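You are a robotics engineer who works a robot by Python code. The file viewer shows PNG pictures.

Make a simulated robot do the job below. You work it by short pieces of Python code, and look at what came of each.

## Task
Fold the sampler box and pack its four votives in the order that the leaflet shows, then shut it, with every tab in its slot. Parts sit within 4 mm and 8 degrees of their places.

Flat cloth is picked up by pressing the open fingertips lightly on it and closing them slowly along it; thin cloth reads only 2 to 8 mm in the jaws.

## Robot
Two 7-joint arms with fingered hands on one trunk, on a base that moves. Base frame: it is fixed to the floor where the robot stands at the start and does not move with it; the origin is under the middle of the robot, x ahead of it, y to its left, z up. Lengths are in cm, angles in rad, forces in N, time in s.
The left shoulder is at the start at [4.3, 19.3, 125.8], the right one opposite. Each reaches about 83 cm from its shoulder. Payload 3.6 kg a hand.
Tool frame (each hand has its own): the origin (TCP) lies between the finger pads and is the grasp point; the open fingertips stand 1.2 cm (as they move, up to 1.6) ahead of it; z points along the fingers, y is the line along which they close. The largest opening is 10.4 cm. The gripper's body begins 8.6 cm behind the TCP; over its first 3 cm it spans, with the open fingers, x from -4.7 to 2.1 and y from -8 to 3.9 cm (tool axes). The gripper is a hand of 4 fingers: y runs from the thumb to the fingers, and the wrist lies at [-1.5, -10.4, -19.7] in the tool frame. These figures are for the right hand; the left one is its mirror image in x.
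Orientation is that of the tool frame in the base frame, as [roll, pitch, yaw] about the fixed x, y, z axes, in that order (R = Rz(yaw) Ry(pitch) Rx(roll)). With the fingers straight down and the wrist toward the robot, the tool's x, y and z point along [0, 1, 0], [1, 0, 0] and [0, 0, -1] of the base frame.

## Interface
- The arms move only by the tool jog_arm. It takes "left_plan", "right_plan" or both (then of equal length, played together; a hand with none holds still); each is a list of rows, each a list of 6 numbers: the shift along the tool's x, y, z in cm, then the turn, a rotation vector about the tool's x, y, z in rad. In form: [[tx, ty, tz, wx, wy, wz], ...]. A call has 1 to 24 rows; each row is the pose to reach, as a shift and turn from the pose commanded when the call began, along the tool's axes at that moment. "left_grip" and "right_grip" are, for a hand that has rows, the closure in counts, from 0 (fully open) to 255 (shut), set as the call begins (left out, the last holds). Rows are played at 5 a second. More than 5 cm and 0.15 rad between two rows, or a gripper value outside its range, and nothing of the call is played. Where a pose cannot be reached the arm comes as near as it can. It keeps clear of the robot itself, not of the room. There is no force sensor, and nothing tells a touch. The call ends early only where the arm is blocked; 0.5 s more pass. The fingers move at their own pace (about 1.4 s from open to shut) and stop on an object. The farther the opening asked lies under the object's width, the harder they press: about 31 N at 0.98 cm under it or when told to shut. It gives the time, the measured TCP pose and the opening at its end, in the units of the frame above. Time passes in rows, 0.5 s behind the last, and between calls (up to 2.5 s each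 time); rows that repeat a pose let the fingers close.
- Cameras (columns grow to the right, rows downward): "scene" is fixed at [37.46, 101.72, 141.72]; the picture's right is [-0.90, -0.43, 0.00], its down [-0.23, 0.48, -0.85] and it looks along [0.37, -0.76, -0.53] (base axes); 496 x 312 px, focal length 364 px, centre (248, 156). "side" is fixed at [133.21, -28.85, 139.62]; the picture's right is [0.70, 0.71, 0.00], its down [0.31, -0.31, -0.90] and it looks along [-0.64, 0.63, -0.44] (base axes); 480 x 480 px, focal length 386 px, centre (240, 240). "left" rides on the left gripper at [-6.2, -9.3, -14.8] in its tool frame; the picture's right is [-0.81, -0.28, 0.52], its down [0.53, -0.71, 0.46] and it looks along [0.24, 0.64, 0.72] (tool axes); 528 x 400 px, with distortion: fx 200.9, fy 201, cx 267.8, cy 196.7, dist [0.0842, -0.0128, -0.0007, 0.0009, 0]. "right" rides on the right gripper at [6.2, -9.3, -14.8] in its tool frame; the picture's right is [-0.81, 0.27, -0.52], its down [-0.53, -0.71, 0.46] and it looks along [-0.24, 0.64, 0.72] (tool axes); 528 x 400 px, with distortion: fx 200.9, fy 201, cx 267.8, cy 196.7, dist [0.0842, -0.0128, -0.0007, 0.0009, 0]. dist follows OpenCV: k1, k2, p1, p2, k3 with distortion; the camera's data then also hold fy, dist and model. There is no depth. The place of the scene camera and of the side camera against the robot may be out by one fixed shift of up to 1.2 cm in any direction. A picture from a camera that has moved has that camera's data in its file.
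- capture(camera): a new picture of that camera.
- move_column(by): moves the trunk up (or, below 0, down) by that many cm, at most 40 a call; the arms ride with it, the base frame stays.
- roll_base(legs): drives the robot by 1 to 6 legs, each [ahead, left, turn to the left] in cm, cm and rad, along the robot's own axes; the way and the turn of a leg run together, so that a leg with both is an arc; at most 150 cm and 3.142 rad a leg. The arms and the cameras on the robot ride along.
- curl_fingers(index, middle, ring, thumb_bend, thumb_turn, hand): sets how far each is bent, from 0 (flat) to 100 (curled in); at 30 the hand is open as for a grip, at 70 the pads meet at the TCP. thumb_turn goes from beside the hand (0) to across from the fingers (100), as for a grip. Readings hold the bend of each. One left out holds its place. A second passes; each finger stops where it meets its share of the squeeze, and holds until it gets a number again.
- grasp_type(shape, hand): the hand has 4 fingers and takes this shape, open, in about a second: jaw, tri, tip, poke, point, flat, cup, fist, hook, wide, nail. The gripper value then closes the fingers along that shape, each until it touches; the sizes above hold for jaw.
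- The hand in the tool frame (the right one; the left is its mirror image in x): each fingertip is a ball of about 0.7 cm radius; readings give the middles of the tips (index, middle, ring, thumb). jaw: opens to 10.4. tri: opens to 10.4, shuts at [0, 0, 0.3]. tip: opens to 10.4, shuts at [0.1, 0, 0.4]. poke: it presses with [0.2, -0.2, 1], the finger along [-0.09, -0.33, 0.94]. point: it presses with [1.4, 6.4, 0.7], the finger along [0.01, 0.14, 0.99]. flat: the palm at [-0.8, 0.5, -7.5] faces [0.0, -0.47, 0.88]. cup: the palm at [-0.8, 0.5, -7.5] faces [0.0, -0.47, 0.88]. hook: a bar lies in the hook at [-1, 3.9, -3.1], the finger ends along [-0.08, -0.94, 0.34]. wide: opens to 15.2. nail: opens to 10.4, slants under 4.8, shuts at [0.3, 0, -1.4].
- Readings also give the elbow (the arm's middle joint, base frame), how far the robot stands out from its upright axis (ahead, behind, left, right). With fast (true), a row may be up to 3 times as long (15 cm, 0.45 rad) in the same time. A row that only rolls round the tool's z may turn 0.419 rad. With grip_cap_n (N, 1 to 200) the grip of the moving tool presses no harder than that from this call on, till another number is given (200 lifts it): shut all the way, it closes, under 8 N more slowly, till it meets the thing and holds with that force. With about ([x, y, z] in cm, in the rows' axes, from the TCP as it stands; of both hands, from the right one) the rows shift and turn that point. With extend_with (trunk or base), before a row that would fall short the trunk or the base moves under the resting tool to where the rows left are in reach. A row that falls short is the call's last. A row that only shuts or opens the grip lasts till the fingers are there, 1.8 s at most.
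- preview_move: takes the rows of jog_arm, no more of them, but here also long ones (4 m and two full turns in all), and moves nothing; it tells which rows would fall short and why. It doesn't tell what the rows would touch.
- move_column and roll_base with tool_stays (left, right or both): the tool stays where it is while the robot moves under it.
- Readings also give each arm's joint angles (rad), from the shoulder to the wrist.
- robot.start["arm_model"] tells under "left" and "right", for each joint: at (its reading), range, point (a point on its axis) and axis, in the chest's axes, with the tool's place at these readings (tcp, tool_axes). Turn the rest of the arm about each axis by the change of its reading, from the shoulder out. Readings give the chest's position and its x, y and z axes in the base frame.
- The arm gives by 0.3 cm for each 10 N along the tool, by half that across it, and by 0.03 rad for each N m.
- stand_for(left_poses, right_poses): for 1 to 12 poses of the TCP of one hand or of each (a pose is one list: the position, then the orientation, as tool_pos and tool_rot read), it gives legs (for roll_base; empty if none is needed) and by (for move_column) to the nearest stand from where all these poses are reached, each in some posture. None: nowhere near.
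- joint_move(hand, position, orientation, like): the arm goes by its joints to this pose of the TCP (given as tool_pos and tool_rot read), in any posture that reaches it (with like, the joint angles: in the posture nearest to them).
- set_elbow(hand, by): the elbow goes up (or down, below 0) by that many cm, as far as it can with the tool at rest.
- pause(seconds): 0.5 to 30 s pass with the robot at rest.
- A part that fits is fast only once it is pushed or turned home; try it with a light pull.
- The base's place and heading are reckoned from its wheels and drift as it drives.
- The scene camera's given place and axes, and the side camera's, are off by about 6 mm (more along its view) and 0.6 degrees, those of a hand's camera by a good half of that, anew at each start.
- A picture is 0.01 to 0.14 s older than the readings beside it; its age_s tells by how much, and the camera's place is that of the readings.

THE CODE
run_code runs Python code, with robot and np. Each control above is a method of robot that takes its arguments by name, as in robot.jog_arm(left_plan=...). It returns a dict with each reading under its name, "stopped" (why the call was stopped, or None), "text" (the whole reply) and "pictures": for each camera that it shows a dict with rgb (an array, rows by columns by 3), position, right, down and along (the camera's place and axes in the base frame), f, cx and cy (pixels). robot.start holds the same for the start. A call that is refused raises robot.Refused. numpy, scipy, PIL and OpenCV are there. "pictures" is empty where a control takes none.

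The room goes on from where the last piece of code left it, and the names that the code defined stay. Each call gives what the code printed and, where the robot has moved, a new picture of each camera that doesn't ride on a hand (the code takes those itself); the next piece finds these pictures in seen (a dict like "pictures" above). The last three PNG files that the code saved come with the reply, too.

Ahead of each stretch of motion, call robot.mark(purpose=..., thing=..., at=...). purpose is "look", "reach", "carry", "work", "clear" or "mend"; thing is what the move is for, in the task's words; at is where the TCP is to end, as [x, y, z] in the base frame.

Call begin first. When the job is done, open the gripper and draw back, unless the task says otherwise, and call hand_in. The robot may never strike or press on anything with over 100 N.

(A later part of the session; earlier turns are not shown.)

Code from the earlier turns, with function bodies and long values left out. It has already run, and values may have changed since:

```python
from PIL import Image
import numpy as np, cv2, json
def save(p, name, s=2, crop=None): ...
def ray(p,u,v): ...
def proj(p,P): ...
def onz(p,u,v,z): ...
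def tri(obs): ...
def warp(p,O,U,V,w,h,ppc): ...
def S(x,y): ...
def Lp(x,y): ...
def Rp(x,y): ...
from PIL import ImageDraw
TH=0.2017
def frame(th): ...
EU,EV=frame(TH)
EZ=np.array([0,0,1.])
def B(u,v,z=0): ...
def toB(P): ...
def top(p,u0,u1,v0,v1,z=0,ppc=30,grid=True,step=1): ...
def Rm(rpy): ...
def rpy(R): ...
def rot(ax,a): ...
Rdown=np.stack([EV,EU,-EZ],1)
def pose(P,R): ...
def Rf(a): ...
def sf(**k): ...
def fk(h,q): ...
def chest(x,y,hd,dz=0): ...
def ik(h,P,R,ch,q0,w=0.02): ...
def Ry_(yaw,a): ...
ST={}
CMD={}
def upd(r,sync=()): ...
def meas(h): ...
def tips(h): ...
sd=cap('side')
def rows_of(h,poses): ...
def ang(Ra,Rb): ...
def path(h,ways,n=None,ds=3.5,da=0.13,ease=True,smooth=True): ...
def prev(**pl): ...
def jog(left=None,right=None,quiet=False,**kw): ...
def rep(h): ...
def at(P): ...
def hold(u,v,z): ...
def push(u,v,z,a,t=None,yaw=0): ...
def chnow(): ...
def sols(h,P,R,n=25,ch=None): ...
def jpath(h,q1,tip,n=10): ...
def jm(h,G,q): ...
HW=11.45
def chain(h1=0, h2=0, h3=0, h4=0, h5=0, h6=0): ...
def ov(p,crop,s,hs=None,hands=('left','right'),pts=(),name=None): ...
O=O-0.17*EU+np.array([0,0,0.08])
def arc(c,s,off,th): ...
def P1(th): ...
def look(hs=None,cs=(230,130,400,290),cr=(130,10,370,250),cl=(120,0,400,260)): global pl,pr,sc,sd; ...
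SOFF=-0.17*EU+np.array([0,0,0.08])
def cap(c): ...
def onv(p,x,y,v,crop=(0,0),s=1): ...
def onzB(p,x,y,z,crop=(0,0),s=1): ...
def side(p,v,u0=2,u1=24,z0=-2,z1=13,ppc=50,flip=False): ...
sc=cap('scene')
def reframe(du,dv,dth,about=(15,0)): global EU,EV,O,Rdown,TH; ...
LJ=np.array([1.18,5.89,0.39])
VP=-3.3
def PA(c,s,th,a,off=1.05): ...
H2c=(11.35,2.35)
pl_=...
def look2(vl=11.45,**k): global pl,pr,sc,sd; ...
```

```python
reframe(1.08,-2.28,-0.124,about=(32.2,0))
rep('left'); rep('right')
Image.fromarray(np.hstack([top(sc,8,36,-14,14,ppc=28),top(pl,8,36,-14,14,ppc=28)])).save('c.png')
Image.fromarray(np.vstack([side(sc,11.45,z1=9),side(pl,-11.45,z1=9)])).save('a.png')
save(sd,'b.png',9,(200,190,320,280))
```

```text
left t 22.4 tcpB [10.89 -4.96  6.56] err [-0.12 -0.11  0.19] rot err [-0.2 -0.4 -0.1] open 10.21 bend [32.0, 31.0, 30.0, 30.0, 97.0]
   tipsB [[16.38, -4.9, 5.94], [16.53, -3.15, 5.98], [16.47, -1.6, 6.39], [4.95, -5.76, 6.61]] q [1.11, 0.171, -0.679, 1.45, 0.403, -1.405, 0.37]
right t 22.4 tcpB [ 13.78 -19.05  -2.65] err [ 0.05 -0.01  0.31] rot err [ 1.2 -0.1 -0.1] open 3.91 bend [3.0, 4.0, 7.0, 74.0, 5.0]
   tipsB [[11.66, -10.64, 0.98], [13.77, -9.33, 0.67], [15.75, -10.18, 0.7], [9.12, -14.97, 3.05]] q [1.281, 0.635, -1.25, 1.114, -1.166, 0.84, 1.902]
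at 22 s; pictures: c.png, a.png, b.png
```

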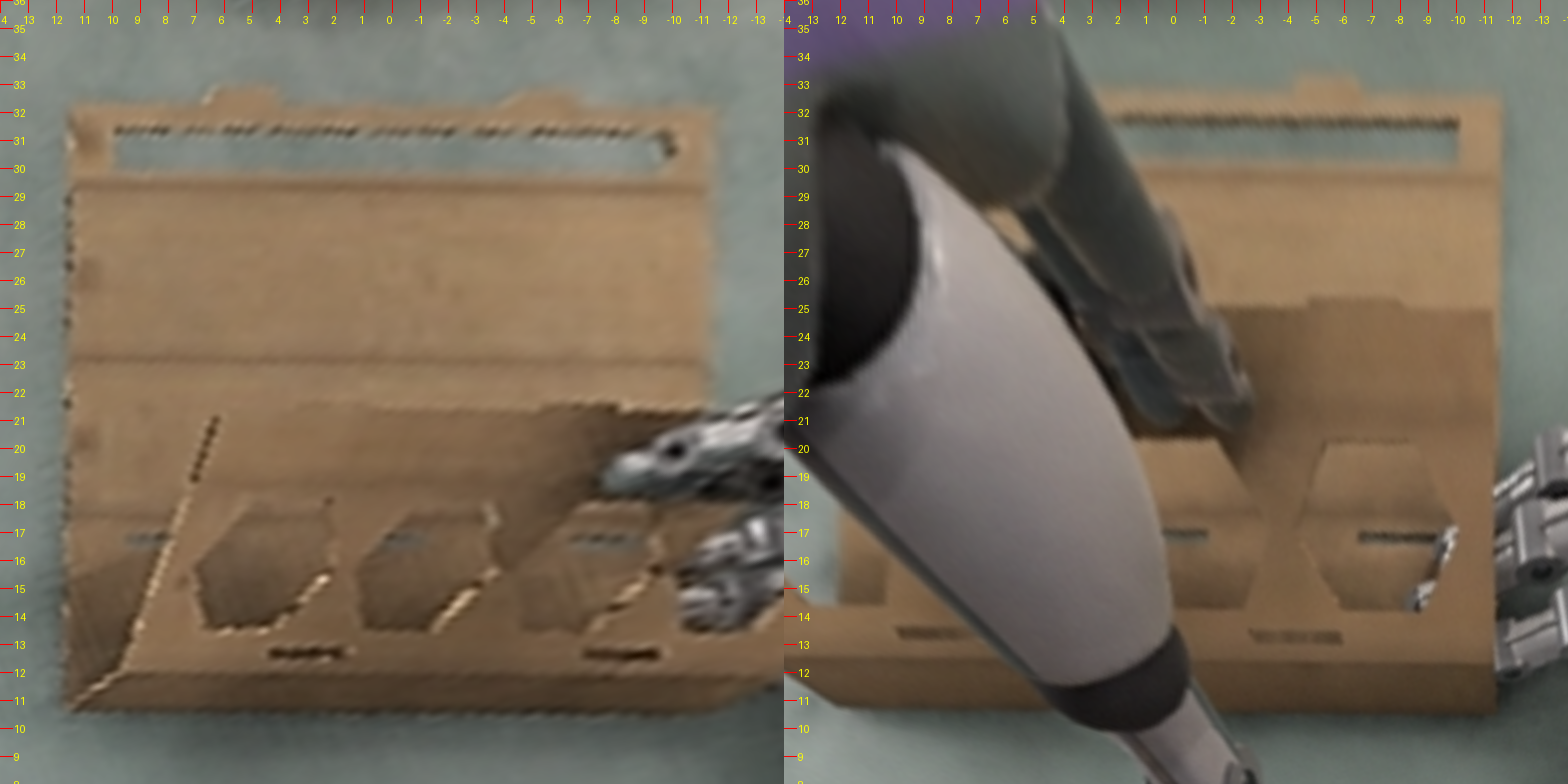

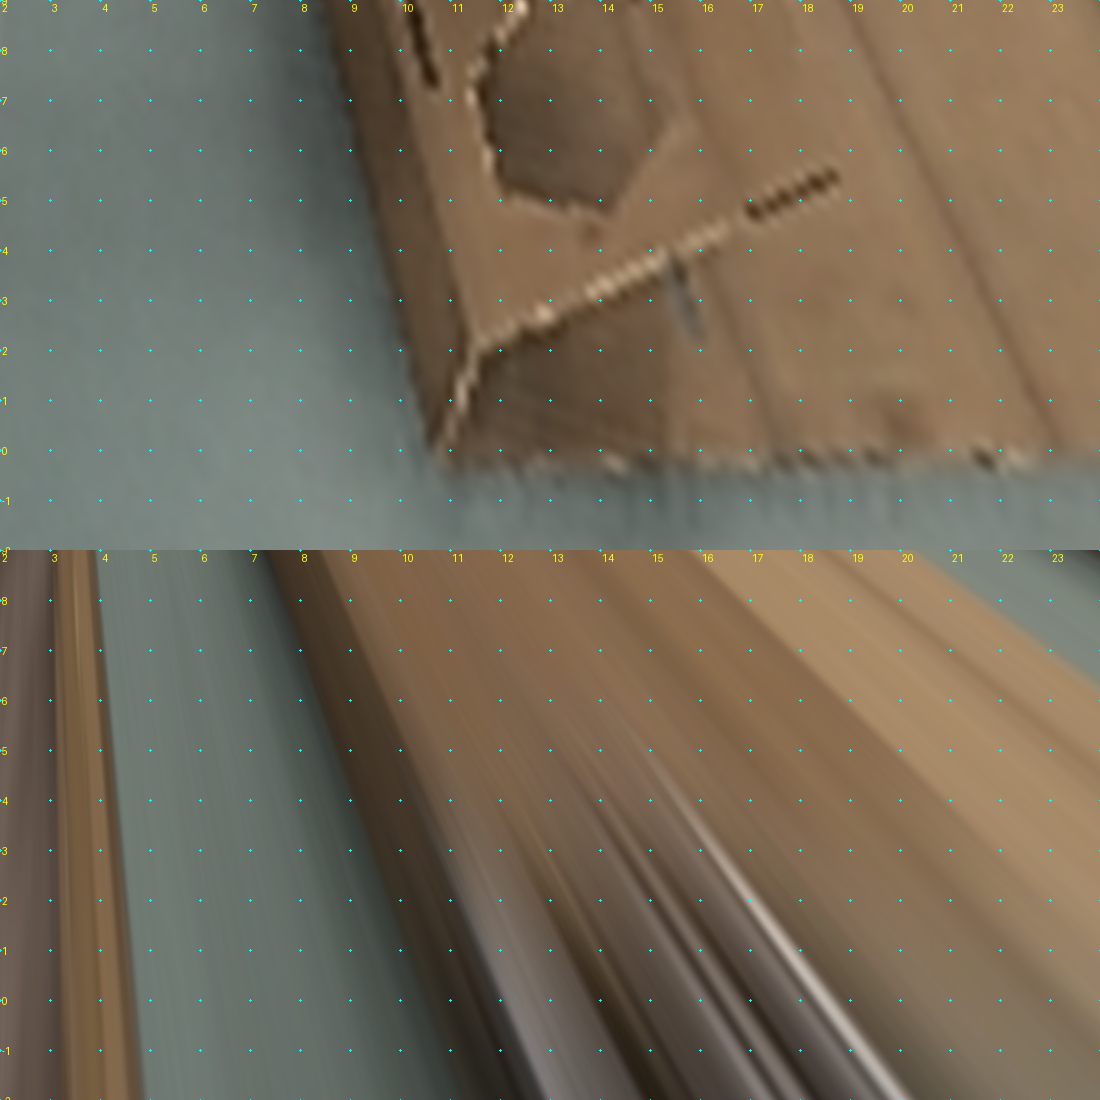

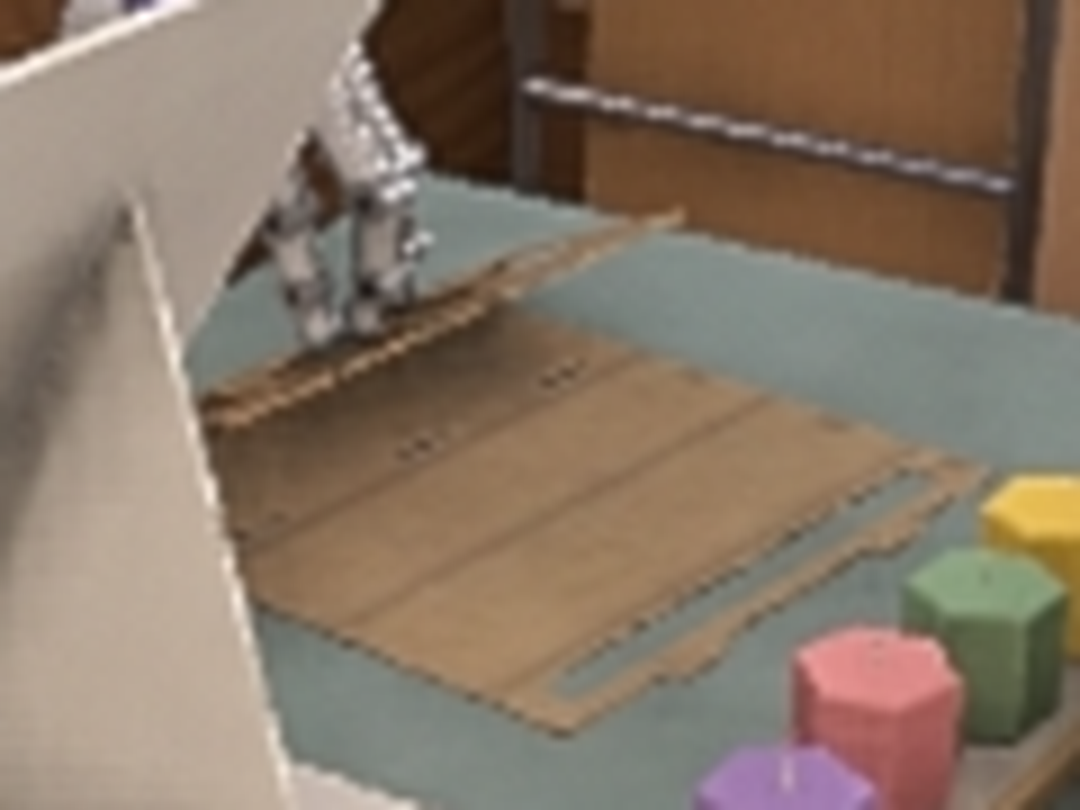

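```python
VP=-3.2
ways=[push(17.2,VP,5.9,87,LJ),push(17.9,VP,5.6,80,LJ),push(18.4,VP,5.0,73,LJ)]
pl_=path('left',ways,n=7)
p=prev(left=pl_)
robot.mark(purpose='work',thing='sampler box deck and leg',at=at(pl_[-1][0]))
r=jog(left=pl_); rep('right')
def look2(vl=11.55):
    global pl,pr,sc,sd
    pl=cap('left'); pr=cap('right'); sc=cap('scene'); sd=cap('side')
    Image.fromarray(np.hstack([side(sc,vl,u0=6,u1=24,z1=9,z0=-3,ppc=56),top(sc,8,36,-14,14,ppc=24)])).save('a.png')
    ov(sc,(200,130,370,290),6,None,name='b.png'); ov(pl,(160,0,440,300),4,None,name='c.png')
look2()
```

```text
every row is in reach
left fingertips at the last pose, as now bent (base frame): [[61.9, 41.6, 92.9], [62.1, 43.3, 92.9], [62.0, 44.9, 93.4], [50.9, 41.4, 89.7]]
left t 24.3 tcpB [12.66 -4.45  3.94] err [ 0.01 -0.07  0.29] rot err [ 0.1 -0.6  0.2] open 10.3 bend [31.0, 29.0, 30.0, 30.0, 97.0]
   tipsB [[18.25, -4.99, 5.43], [18.55, -3.29, 5.51], [18.3, -1.77, 5.8], [7.01, -4.53, 1.96]] q [0.909, 0.26, -0.654, 1.545, 0.323, -0.937, 0.274]
right t 24.3 tcpB [ 13.81 -19.07  -2.65] err [ 0.08 -0.03  0.31] rot err [ 1.5 -0.1 -0.4] open 4.01 bend [1.0, 3.0, 7.0, 71.0, 0.0]
   tipsB [[11.84, -10.5, 1.38], [13.96, -9.25, 0.85], [15.95, -10.16, 0.84], [9.18, -14.98, 3.07]] q [1.279, 0.635, -1.248, 1.112, -1.164, 0.838, 1.901]
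at 24 s; pictures: scene, side, a.png, b.png, c.png
```

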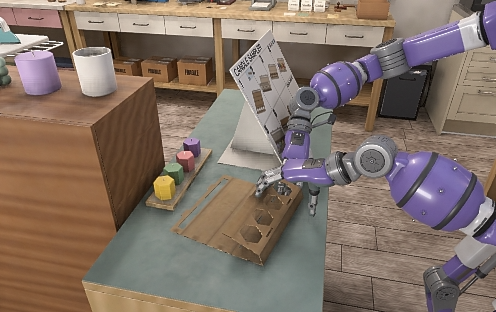

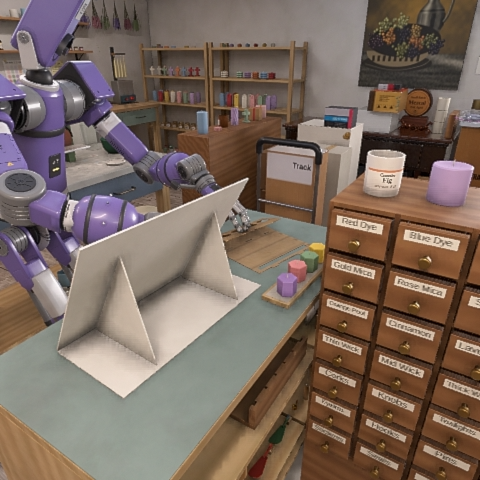

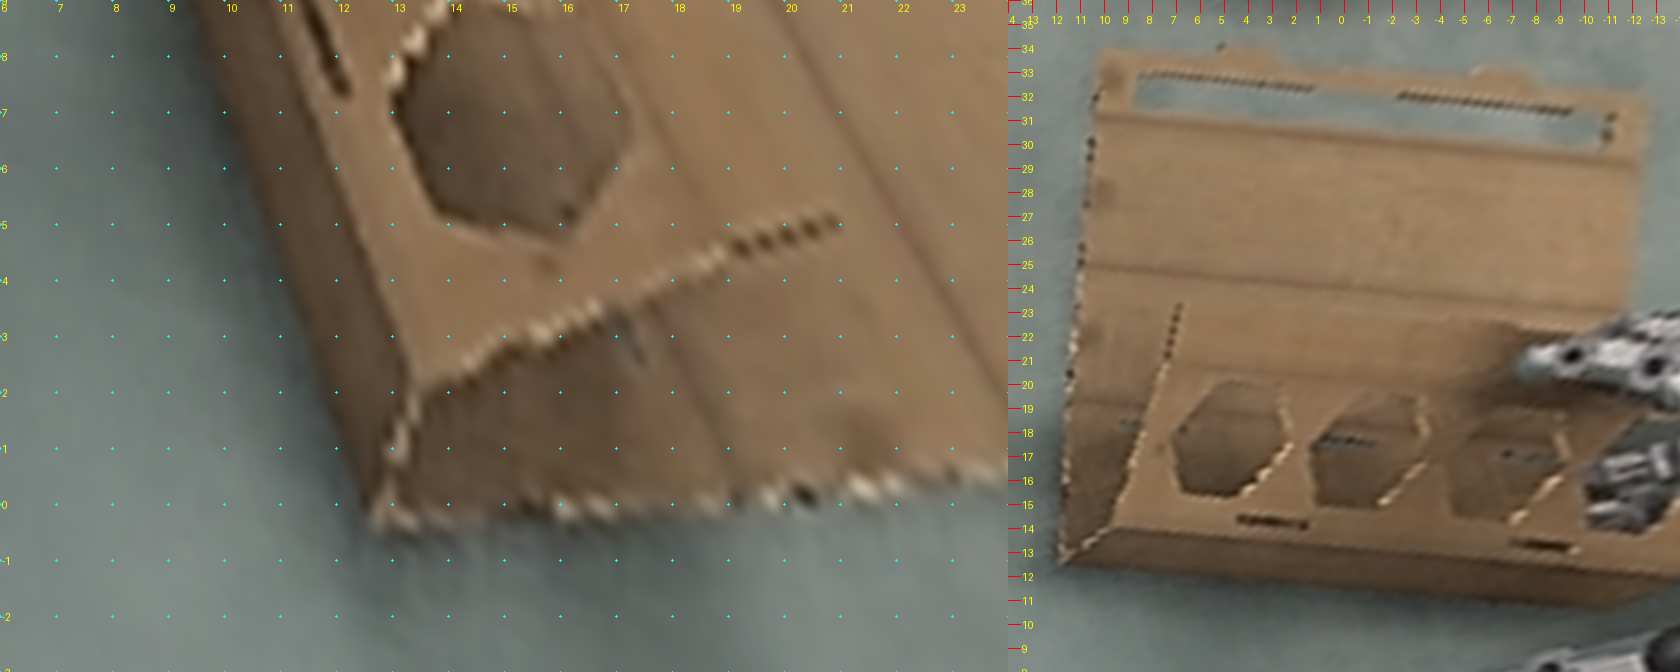

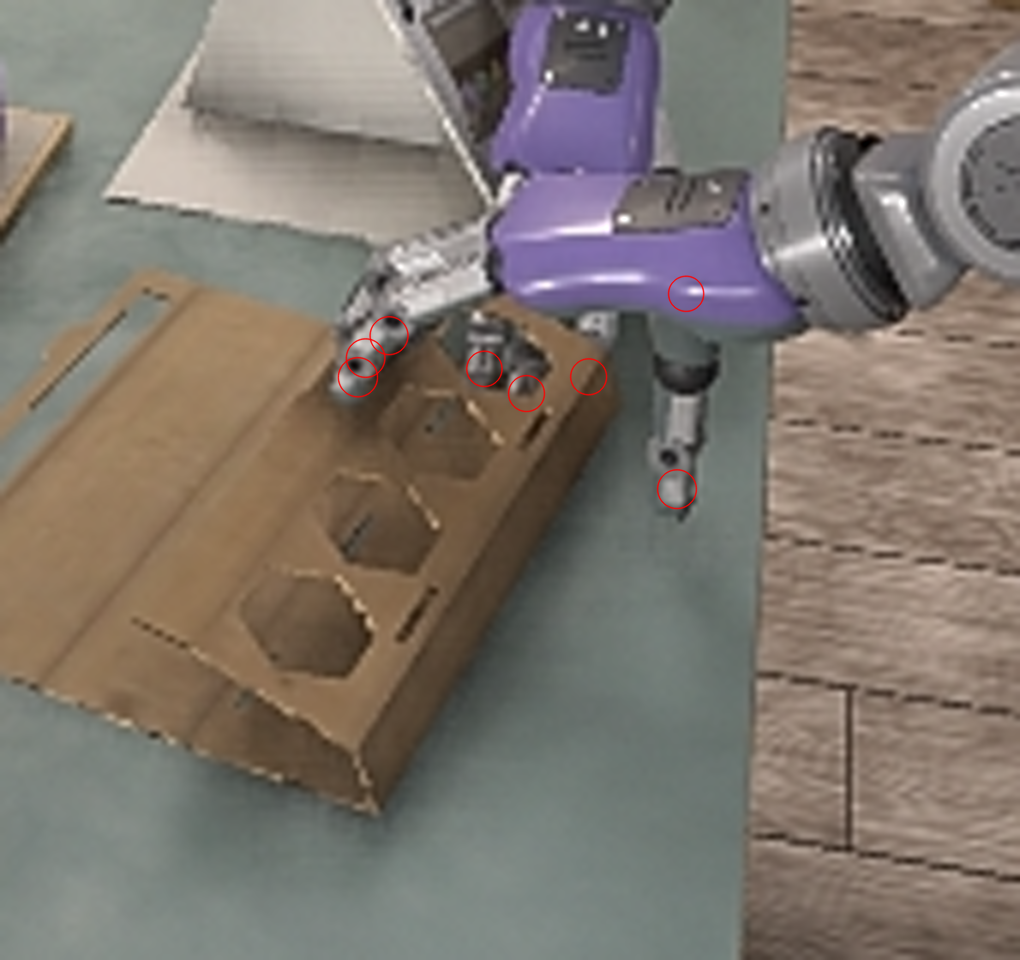

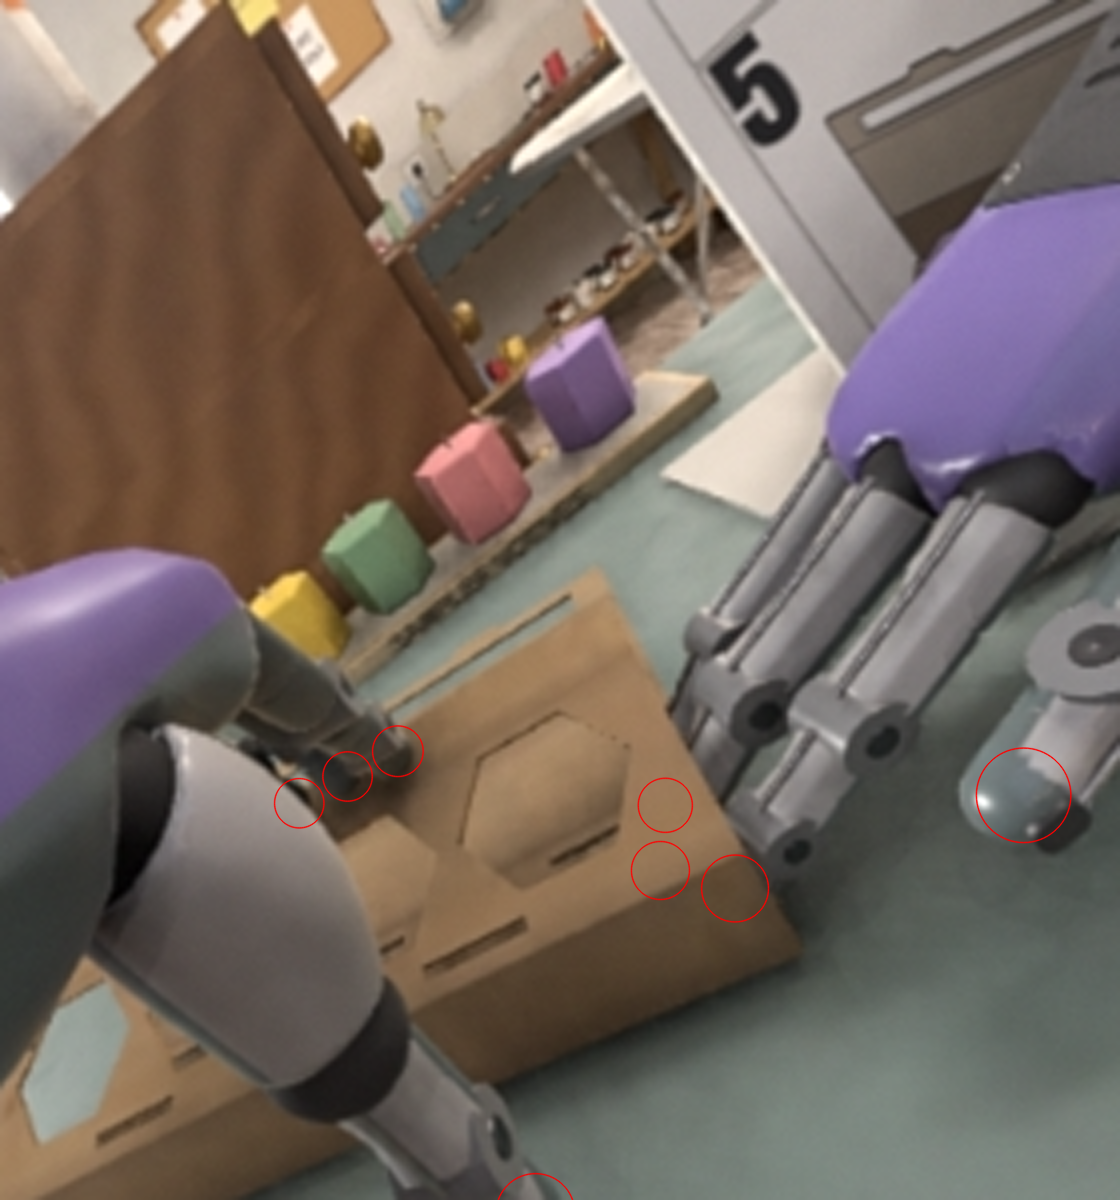

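```python
from scipy.optimize import minimize
from scipy.ndimage import map_coordinates, gaussian_filter
def tanmap(p):
    a=p['rgb'].astype(float); return gaussian_filter((a[...,0]-a[...,2])/(a.sum(-1)/3+10),0.6)
def edges_far(umin=21.5):
    E=[]
    for u in np.arange(umin,31.8,0.4): E+=[((u,HW),(0,1)),((u,-HW),(0,-1))]
    for v in np.arange(-11,11.1,0.4):
        if abs(abs(v)-5.4)>1.7: E.append(((32.2,v),(1,0)))
        if abs(v)<9.4: E+=[((29.65,v),(1,0)),((31.35,v),(-1,0))]
    return E
def fitframe(p,E=None,apply=True,z=-0.05,rng_=2.5):
    E=E or edges_far(); P=np.array([e[0] for e in E]); N=np.array([e[1] for e in E]); T=tanmap(p)
    def sc_(x,w):
        c,s=np.cos(x[2]),np.sin(x[2]); Rr=np.array([[c,-s],[s,c]])
        def smp(Q):
            Q=(Q-[25,0])@Rr.T+[25+x[0],x[1]]; uv=proj(p,O+Q[:,:1]*EU+Q[:,1:]*EV+z*EZ); return map_coordinates(T,[uv[:,1],uv[:,0]],order=1)
        return -np.mean(np.clip(smp(P-w*N)-smp(P+w*N),-0.1,0.5))
    best=min(((sc_((a,b,c),0.4),(a,b,c)) for a in np.arange(-rng_,rng_+.1,.35) for b in np.arange(-rng_,rng_+.1,.35) for c in np.arange(-.2,.21,.025)))
    r=minimize(lambda x:sc_((x[0],x[1],x[2]/10),0.22),np.array(best[1])*[1,1,10],method='Nelder-Mead',options=dict(initial_simplex=np.array(best[1])*[1,1,10]+np.vstack([np.zeros(3),0.2*np.eye(3)])))
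    x=r.x/[1,1,10]; print('fit',np.round(x,3),round(r.fun,3))
    if apply: reframe(x[0],x[1],x[2],about=(25,0)); print('O',O,'TH',TH)
    return x
sc=cap('scene'); fitframe(sc)
rep('left'); rep('right')
Image.fromarray(np.hstack([top(sc,8,36,-14,14,ppc=28),top(pl,8,36,-14,14,ppc=28)])).save('c.png')
Image.fromarray(np.vstack([side(sc,11.45,z1=9),side(pr,-11.45,z1=9)])).save('a.png')
ov(pl,(280,160,420,280),9,(110,47,5),name='b.png');
```

```text
fit [ 0.85 -0.61 -0.09] -0.177
O [44.43 46.92 87.98] TH -0.01660200601759121
left t 24.3 tcpB [12.2  -4.97  3.94] err [ 0.02 -0.07  0.29] rot err [ 0.2 -0.6  0.2] open 10.3 bend [31.0, 29.0, 30.0, 30.0, 97.0]
   tipsB [[17.8, -5.03, 5.43], [17.96, -3.31, 5.51], [17.58, -1.82, 5.8], [6.57, -5.55, 1.96]] q [0.909, 0.26, -0.654, 1.545, 0.323, -0.937, 0.274]
right t 24.3 tcpB [ 14.61 -19.44  -2.65] err [ 0.08 -0.02  0.31] rot err [ 1.5  0.  -0.4] open 4.01 bend [1.0, 3.0, 7.0, 71.0, 0.0]
   tipsB [[11.9, -11.07, 1.38], [13.9, -9.65, 0.85], [15.97, -10.38, 0.84], [9.64, -15.77, 3.07]] q [1.279, 0.635, -1.248, 1.112, -1.164, 0.838, 1.901]
at 24 s; pictures: c.png, a.png, b.png
```

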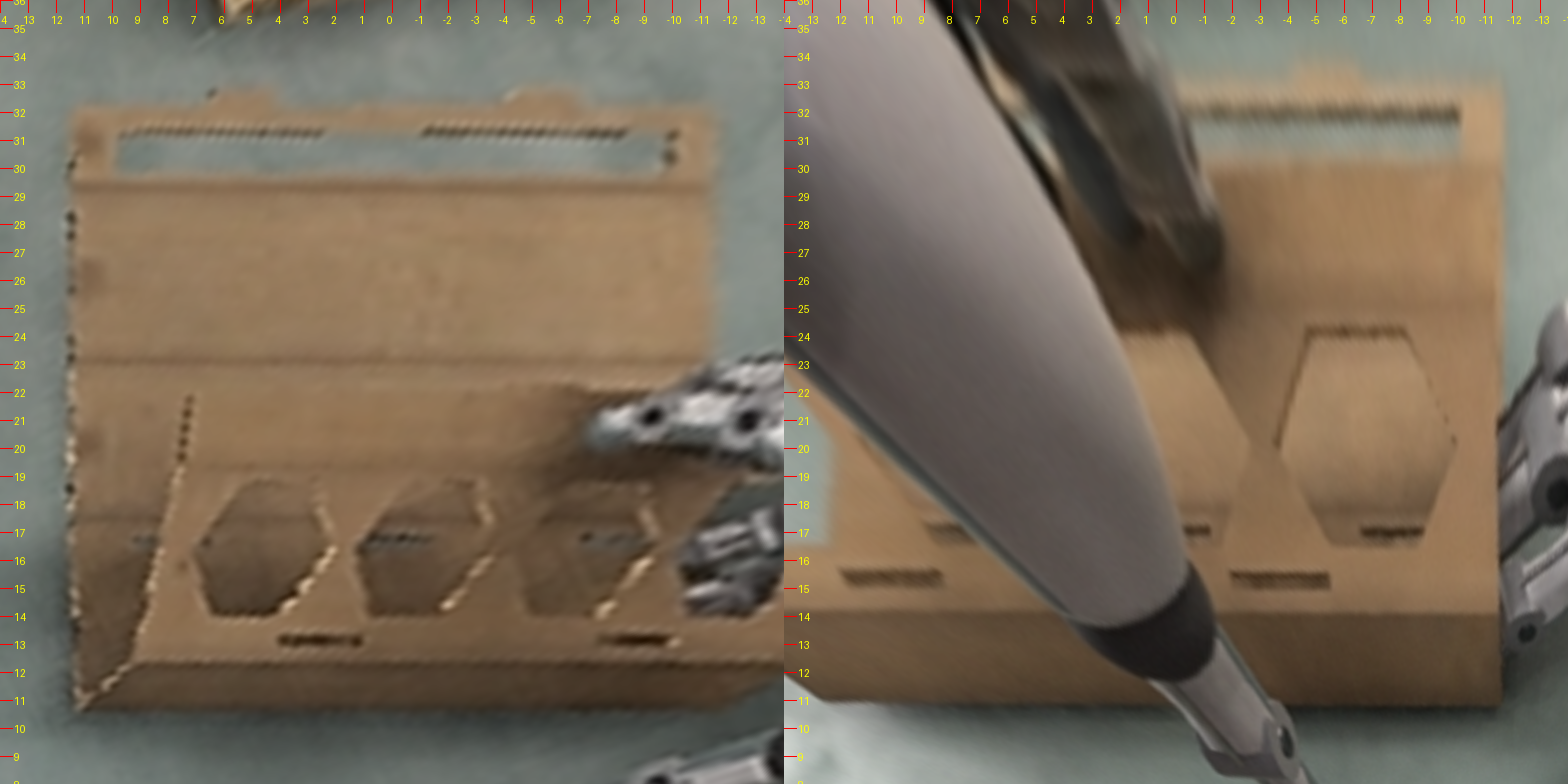

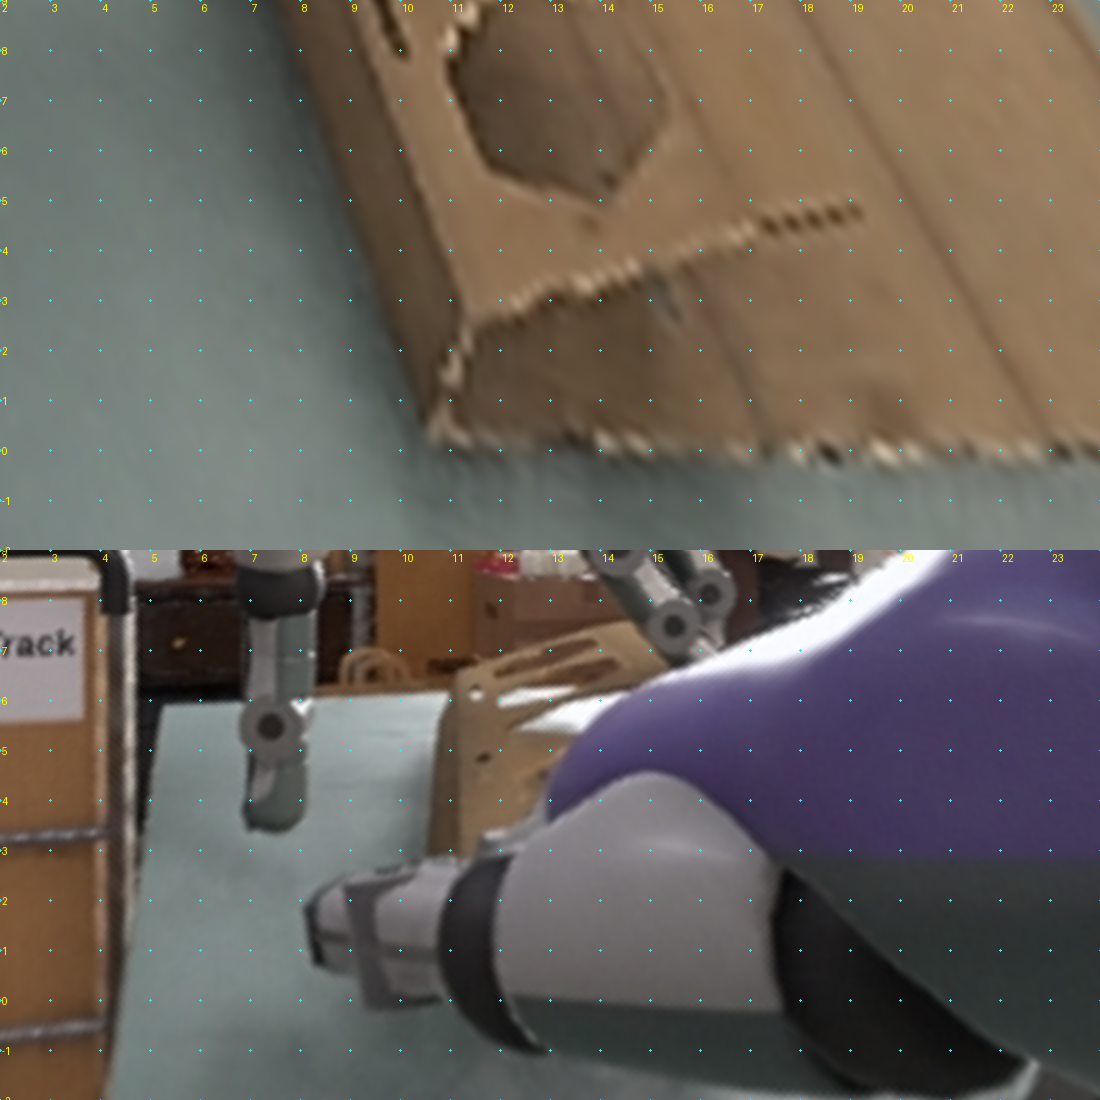

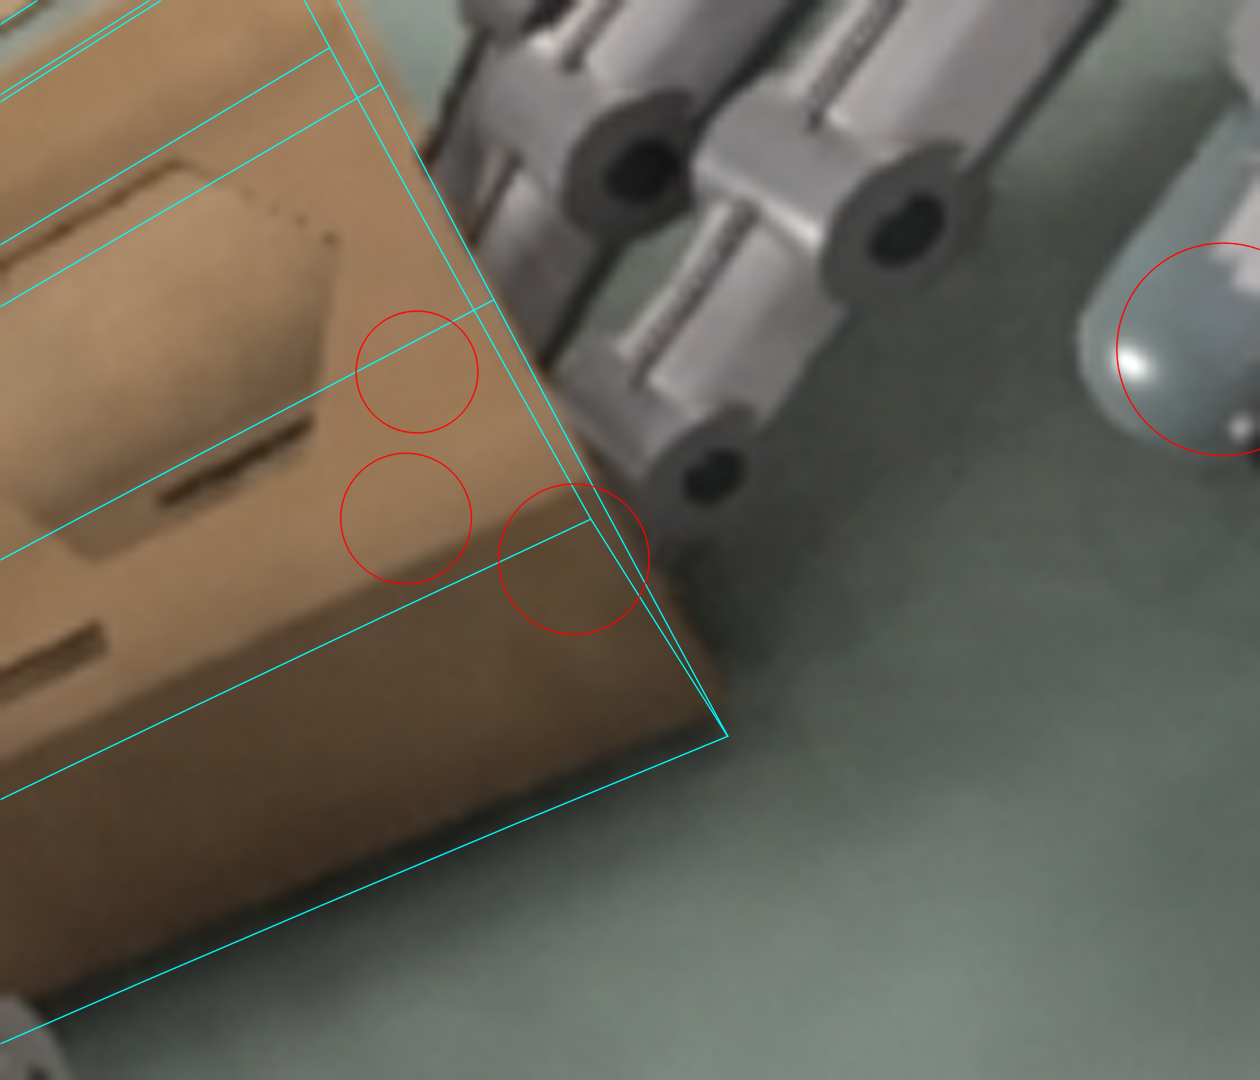

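```python
VP=-3.3
P_,R_=CMD['right']
def sh(G,du=0,dv=0,dz=0): return (G[0]+du*EU+dv*EV+dz*EZ,G[1])
G0=CMD['right']
pr_=[sh(G0,0,0,-0.2),sh(G0,0,0.1,-0.6),sh(G0,0,0.15,-1.0)]
pl_=[push(17.85,VP,5.7,72,LJ),push(17.85,VP,6.3,71,LJ),push(18.0,VP,6.55,70,LJ),push(18.35,VP,6.6,70,LJ),push(18.4,VP,6.4,70,LJ),push(18.7,VP,5.7,72,LJ),push(18.95,VP,4.9,75,LJ),push(19.05,VP,4.1,79,LJ),push(19.05,VP,3.4,83,LJ)]
robot.mark(purpose='work',thing='sampler box leg',at=at(pl_[-1][0]))
r=jog(left=pl_,right=pr_)
def look2(vl=11.45,fit=True):
    global pl,pr,sc,sd
    pl=cap('left'); pr=cap('right'); sc=cap('scene'); sd=cap('side')
    if fit: fitframe(sc); rep('left'); rep('right')
    Image.fromarray(np.hstack([side(sc,vl,u0=6,u1=24,z1=9,z0=-3,ppc=56),top(sc,8,36,-14,14,ppc=24)])).save('a.png')
    ov(sc,(200,130,370,290),6,None,name='b.png'); ov(pl,(160,0,440,300),4,None,name='c.png')
look2()
```

```text
left t 26.6 tcpB [13.17 -4.5   3.38] err [ 0.01 -0.02  0.31] rot err [ 0.2 -0.8  0.2] open 10.25 bend [30.0, 29.0, 30.0, 30.0, 97.0]
   tipsB [[19.03, -5.09, 3.93], [19.15, -3.25, 3.81], [19.04, -1.82, 4.26], [7.45, -4.49, 2.41]] q [1.07, 0.23, -0.71, 1.351, 0.534, -1.04, 0.131]
right t 26.6 tcpB [ 14.72 -19.4   -3.48] err [ 0.19 -0.14  0.48] rot err [ 2.1 -0.2 -0.3] open 4.06 bend [0.0, 0.0, 3.0, 71.0, 0.0]
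   tipsB [[11.88, -10.9, 0.84], [13.66, -9.41, 0.62], [16.01, -10.04, 0.54], [9.72, -15.82, 2.26]] q [1.262, 0.621, -1.234, 1.082, -1.148, 0.834, 1.859]
fit [ 0.13  0.13 -0.01] -0.173
O [44.57 47.35 87.98] TH -0.028882607963891267
left t 26.6 tcpB [13.1  -4.77  3.38] err [ 0.01 -0.02  0.31] rot err [ 0.2 -0.8  0.2] open 10.25 bend [30.0, 29.0, 30.0, 30.0, 97.0]
   tipsB [[18.96, -5.3, 3.93], [19.06, -3.45, 3.81], [18.93, -2.03, 4.26], [7.38, -4.84, 2.41]] q [1.07, 0.23, -0.71, 1.351, 0.534, -1.04, 0.131]
right t 26.6 tcpB [ 14.83 -19.66  -3.48] err [ 0.19 -0.13  0.48] rot err [ 2.1 -0.2 -0.3] open 4.06 bend [0.0, 0.0, 3.0, 71.0, 0.0]
   tipsB [[11.89, -11.19, 0.84], [13.65, -9.68, 0.62], [16.0, -10.28, 0.54], [9.78, -16.13, 2.26]] q [1.262, 0.621, -1.234, 1.082, -1.148, 0.834, 1.859]
at 27 s; pictures: scene, side, a.png, b.png, c.png
```

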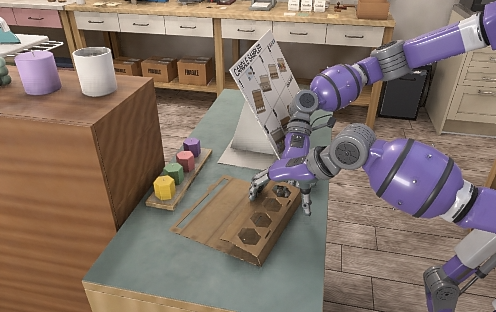

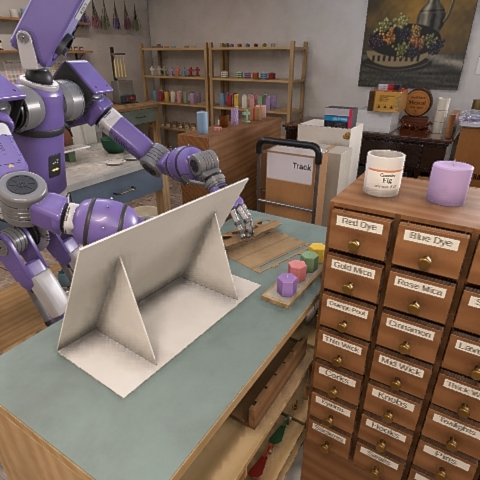

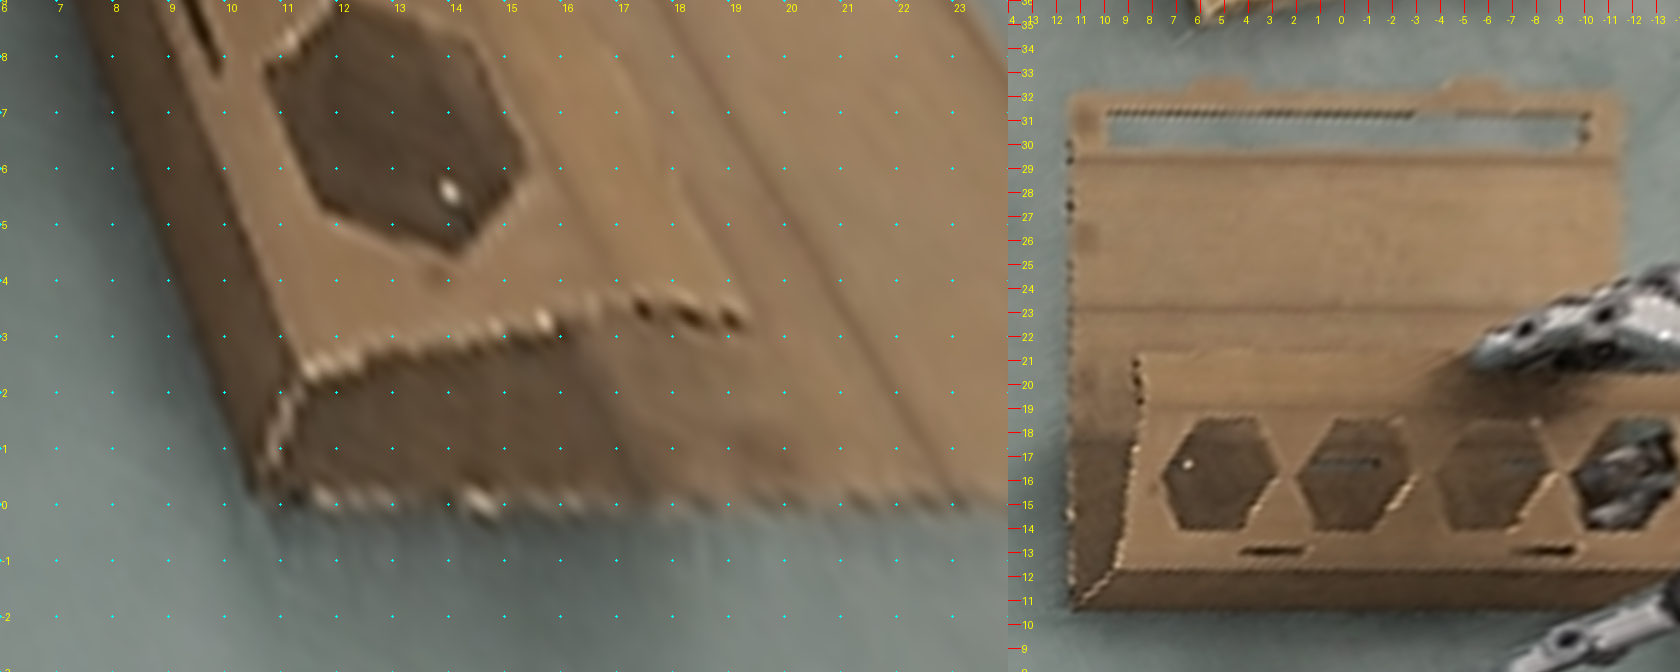

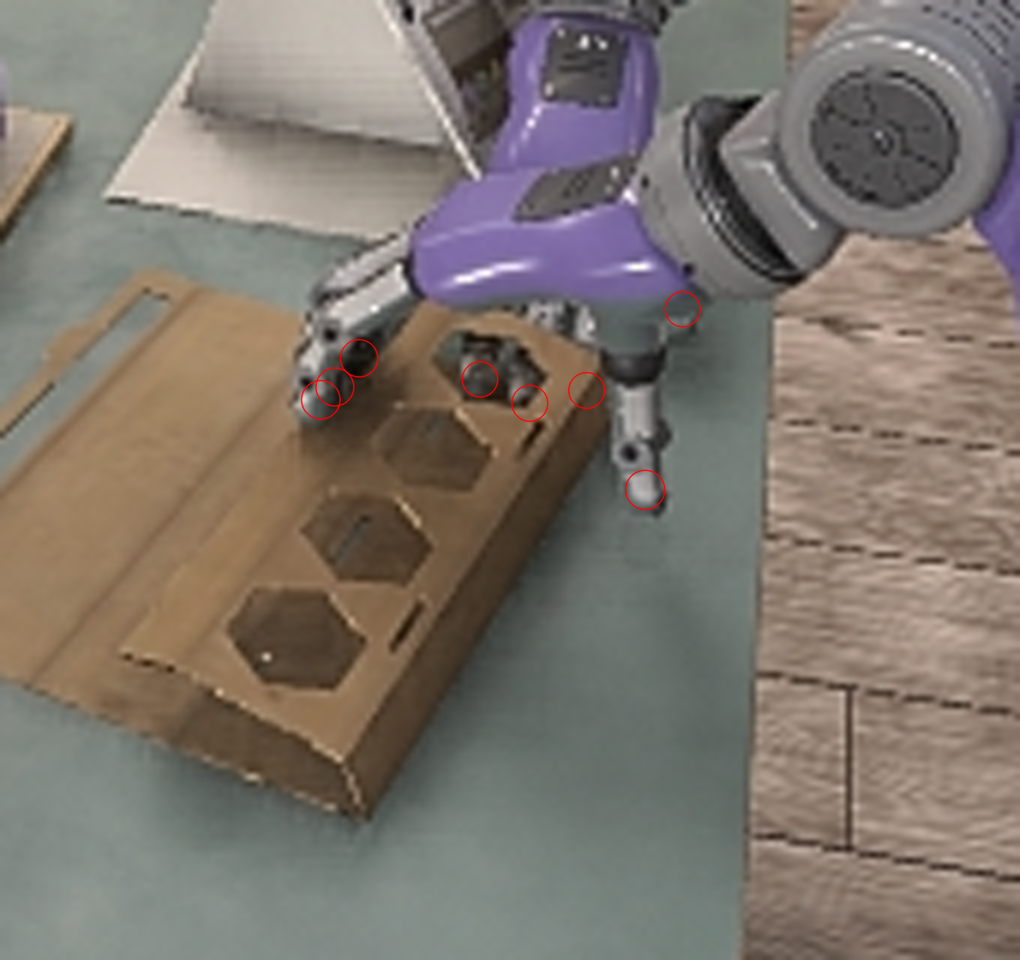

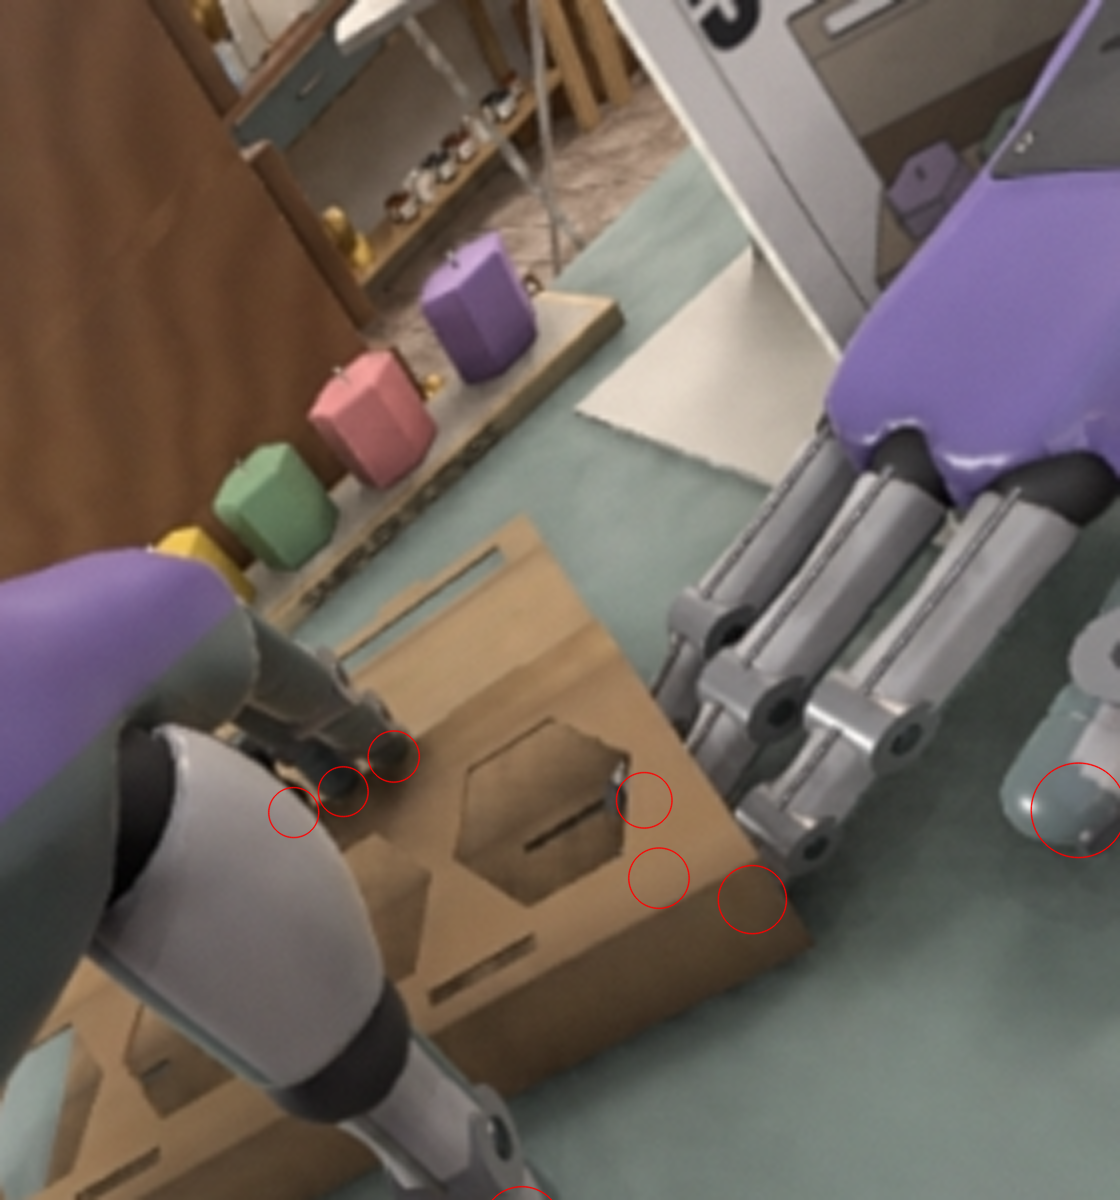

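```python
VP=-3.45
pl_=[push(19.0,VP,3.1,84.5,LJ),push(18.95,VP,2.7,86,LJ),push(18.85,VP,2.3,87.5,LJ),push(18.75,VP,2.0,88.5,LJ)]
robot.mark(purpose='work',thing='sampler box leg',at=at(pl_[-1][0]))
r=jog(left=pl_)
r=upd(robot.curl_fingers(thumb_bend=50,hand='left'))
print(ST['left_fingertips'])
look2()
```

```text
left t 27.9 tcpB [12.99 -4.55  2.56] err [0.14 0.08 0.32] rot err [ 0.1 -1.   0.2] open 10.11 bend [33.0, 31.0, 30.0, 30.0, 97.0]
   tipsB [[18.61, -5.1, 2.55], [18.8, -3.49, 2.42], [18.91, -1.87, 2.89], [7.2, -4.54, 2.12]] q [1.122, 0.202, -0.726, 1.258, 0.576, -1.1, 0.091]
[[-0.5, 5.53, 0.43], [0.93, 5.57, 0.35], [2.66, 5.94, -0.07], [-0.41, -3.56, 0.21]]
fit [-0.1   0.22 -0.01] -0.176
O [44.48 47.75 87.98] TH -0.036023825600567716
left t 29.2 tcpB [13.11 -4.88  2.57] err [0.13 0.05 0.33] rot err [ 0.1 -0.9  0.2] open 7.53 bend [33.0, 32.0, 30.0, 54.0, 97.0]
   tipsB [[18.66, -5.32, 2.38], [18.68, -3.89, 2.46], [19.02, -2.16, 2.9], [9.57, -5.33, 2.21]] q [1.122, 0.202, -0.726, 1.258, 0.578, -1.101, 0.093]
right t 29.2 tcpB [ 14.88 -20.06  -3.55] err [ 0.01 -0.24  0.41] rot err [ 1.7 -0.4 -0.1] open 4.09 bend [0.0, 0.0, 1.0, 71.0, 0.0]
   tipsB [[11.76, -11.43, 1.06], [13.66, -9.79, 0.8], [15.85, -10.5, 0.77], [9.78, -16.54, 2.14]] q [1.264, 0.62, -1.239, 1.082, -1.157, 0.834, 1.861]
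at 29 s; pictures: scene, side, a.png, b.png, c.png
```

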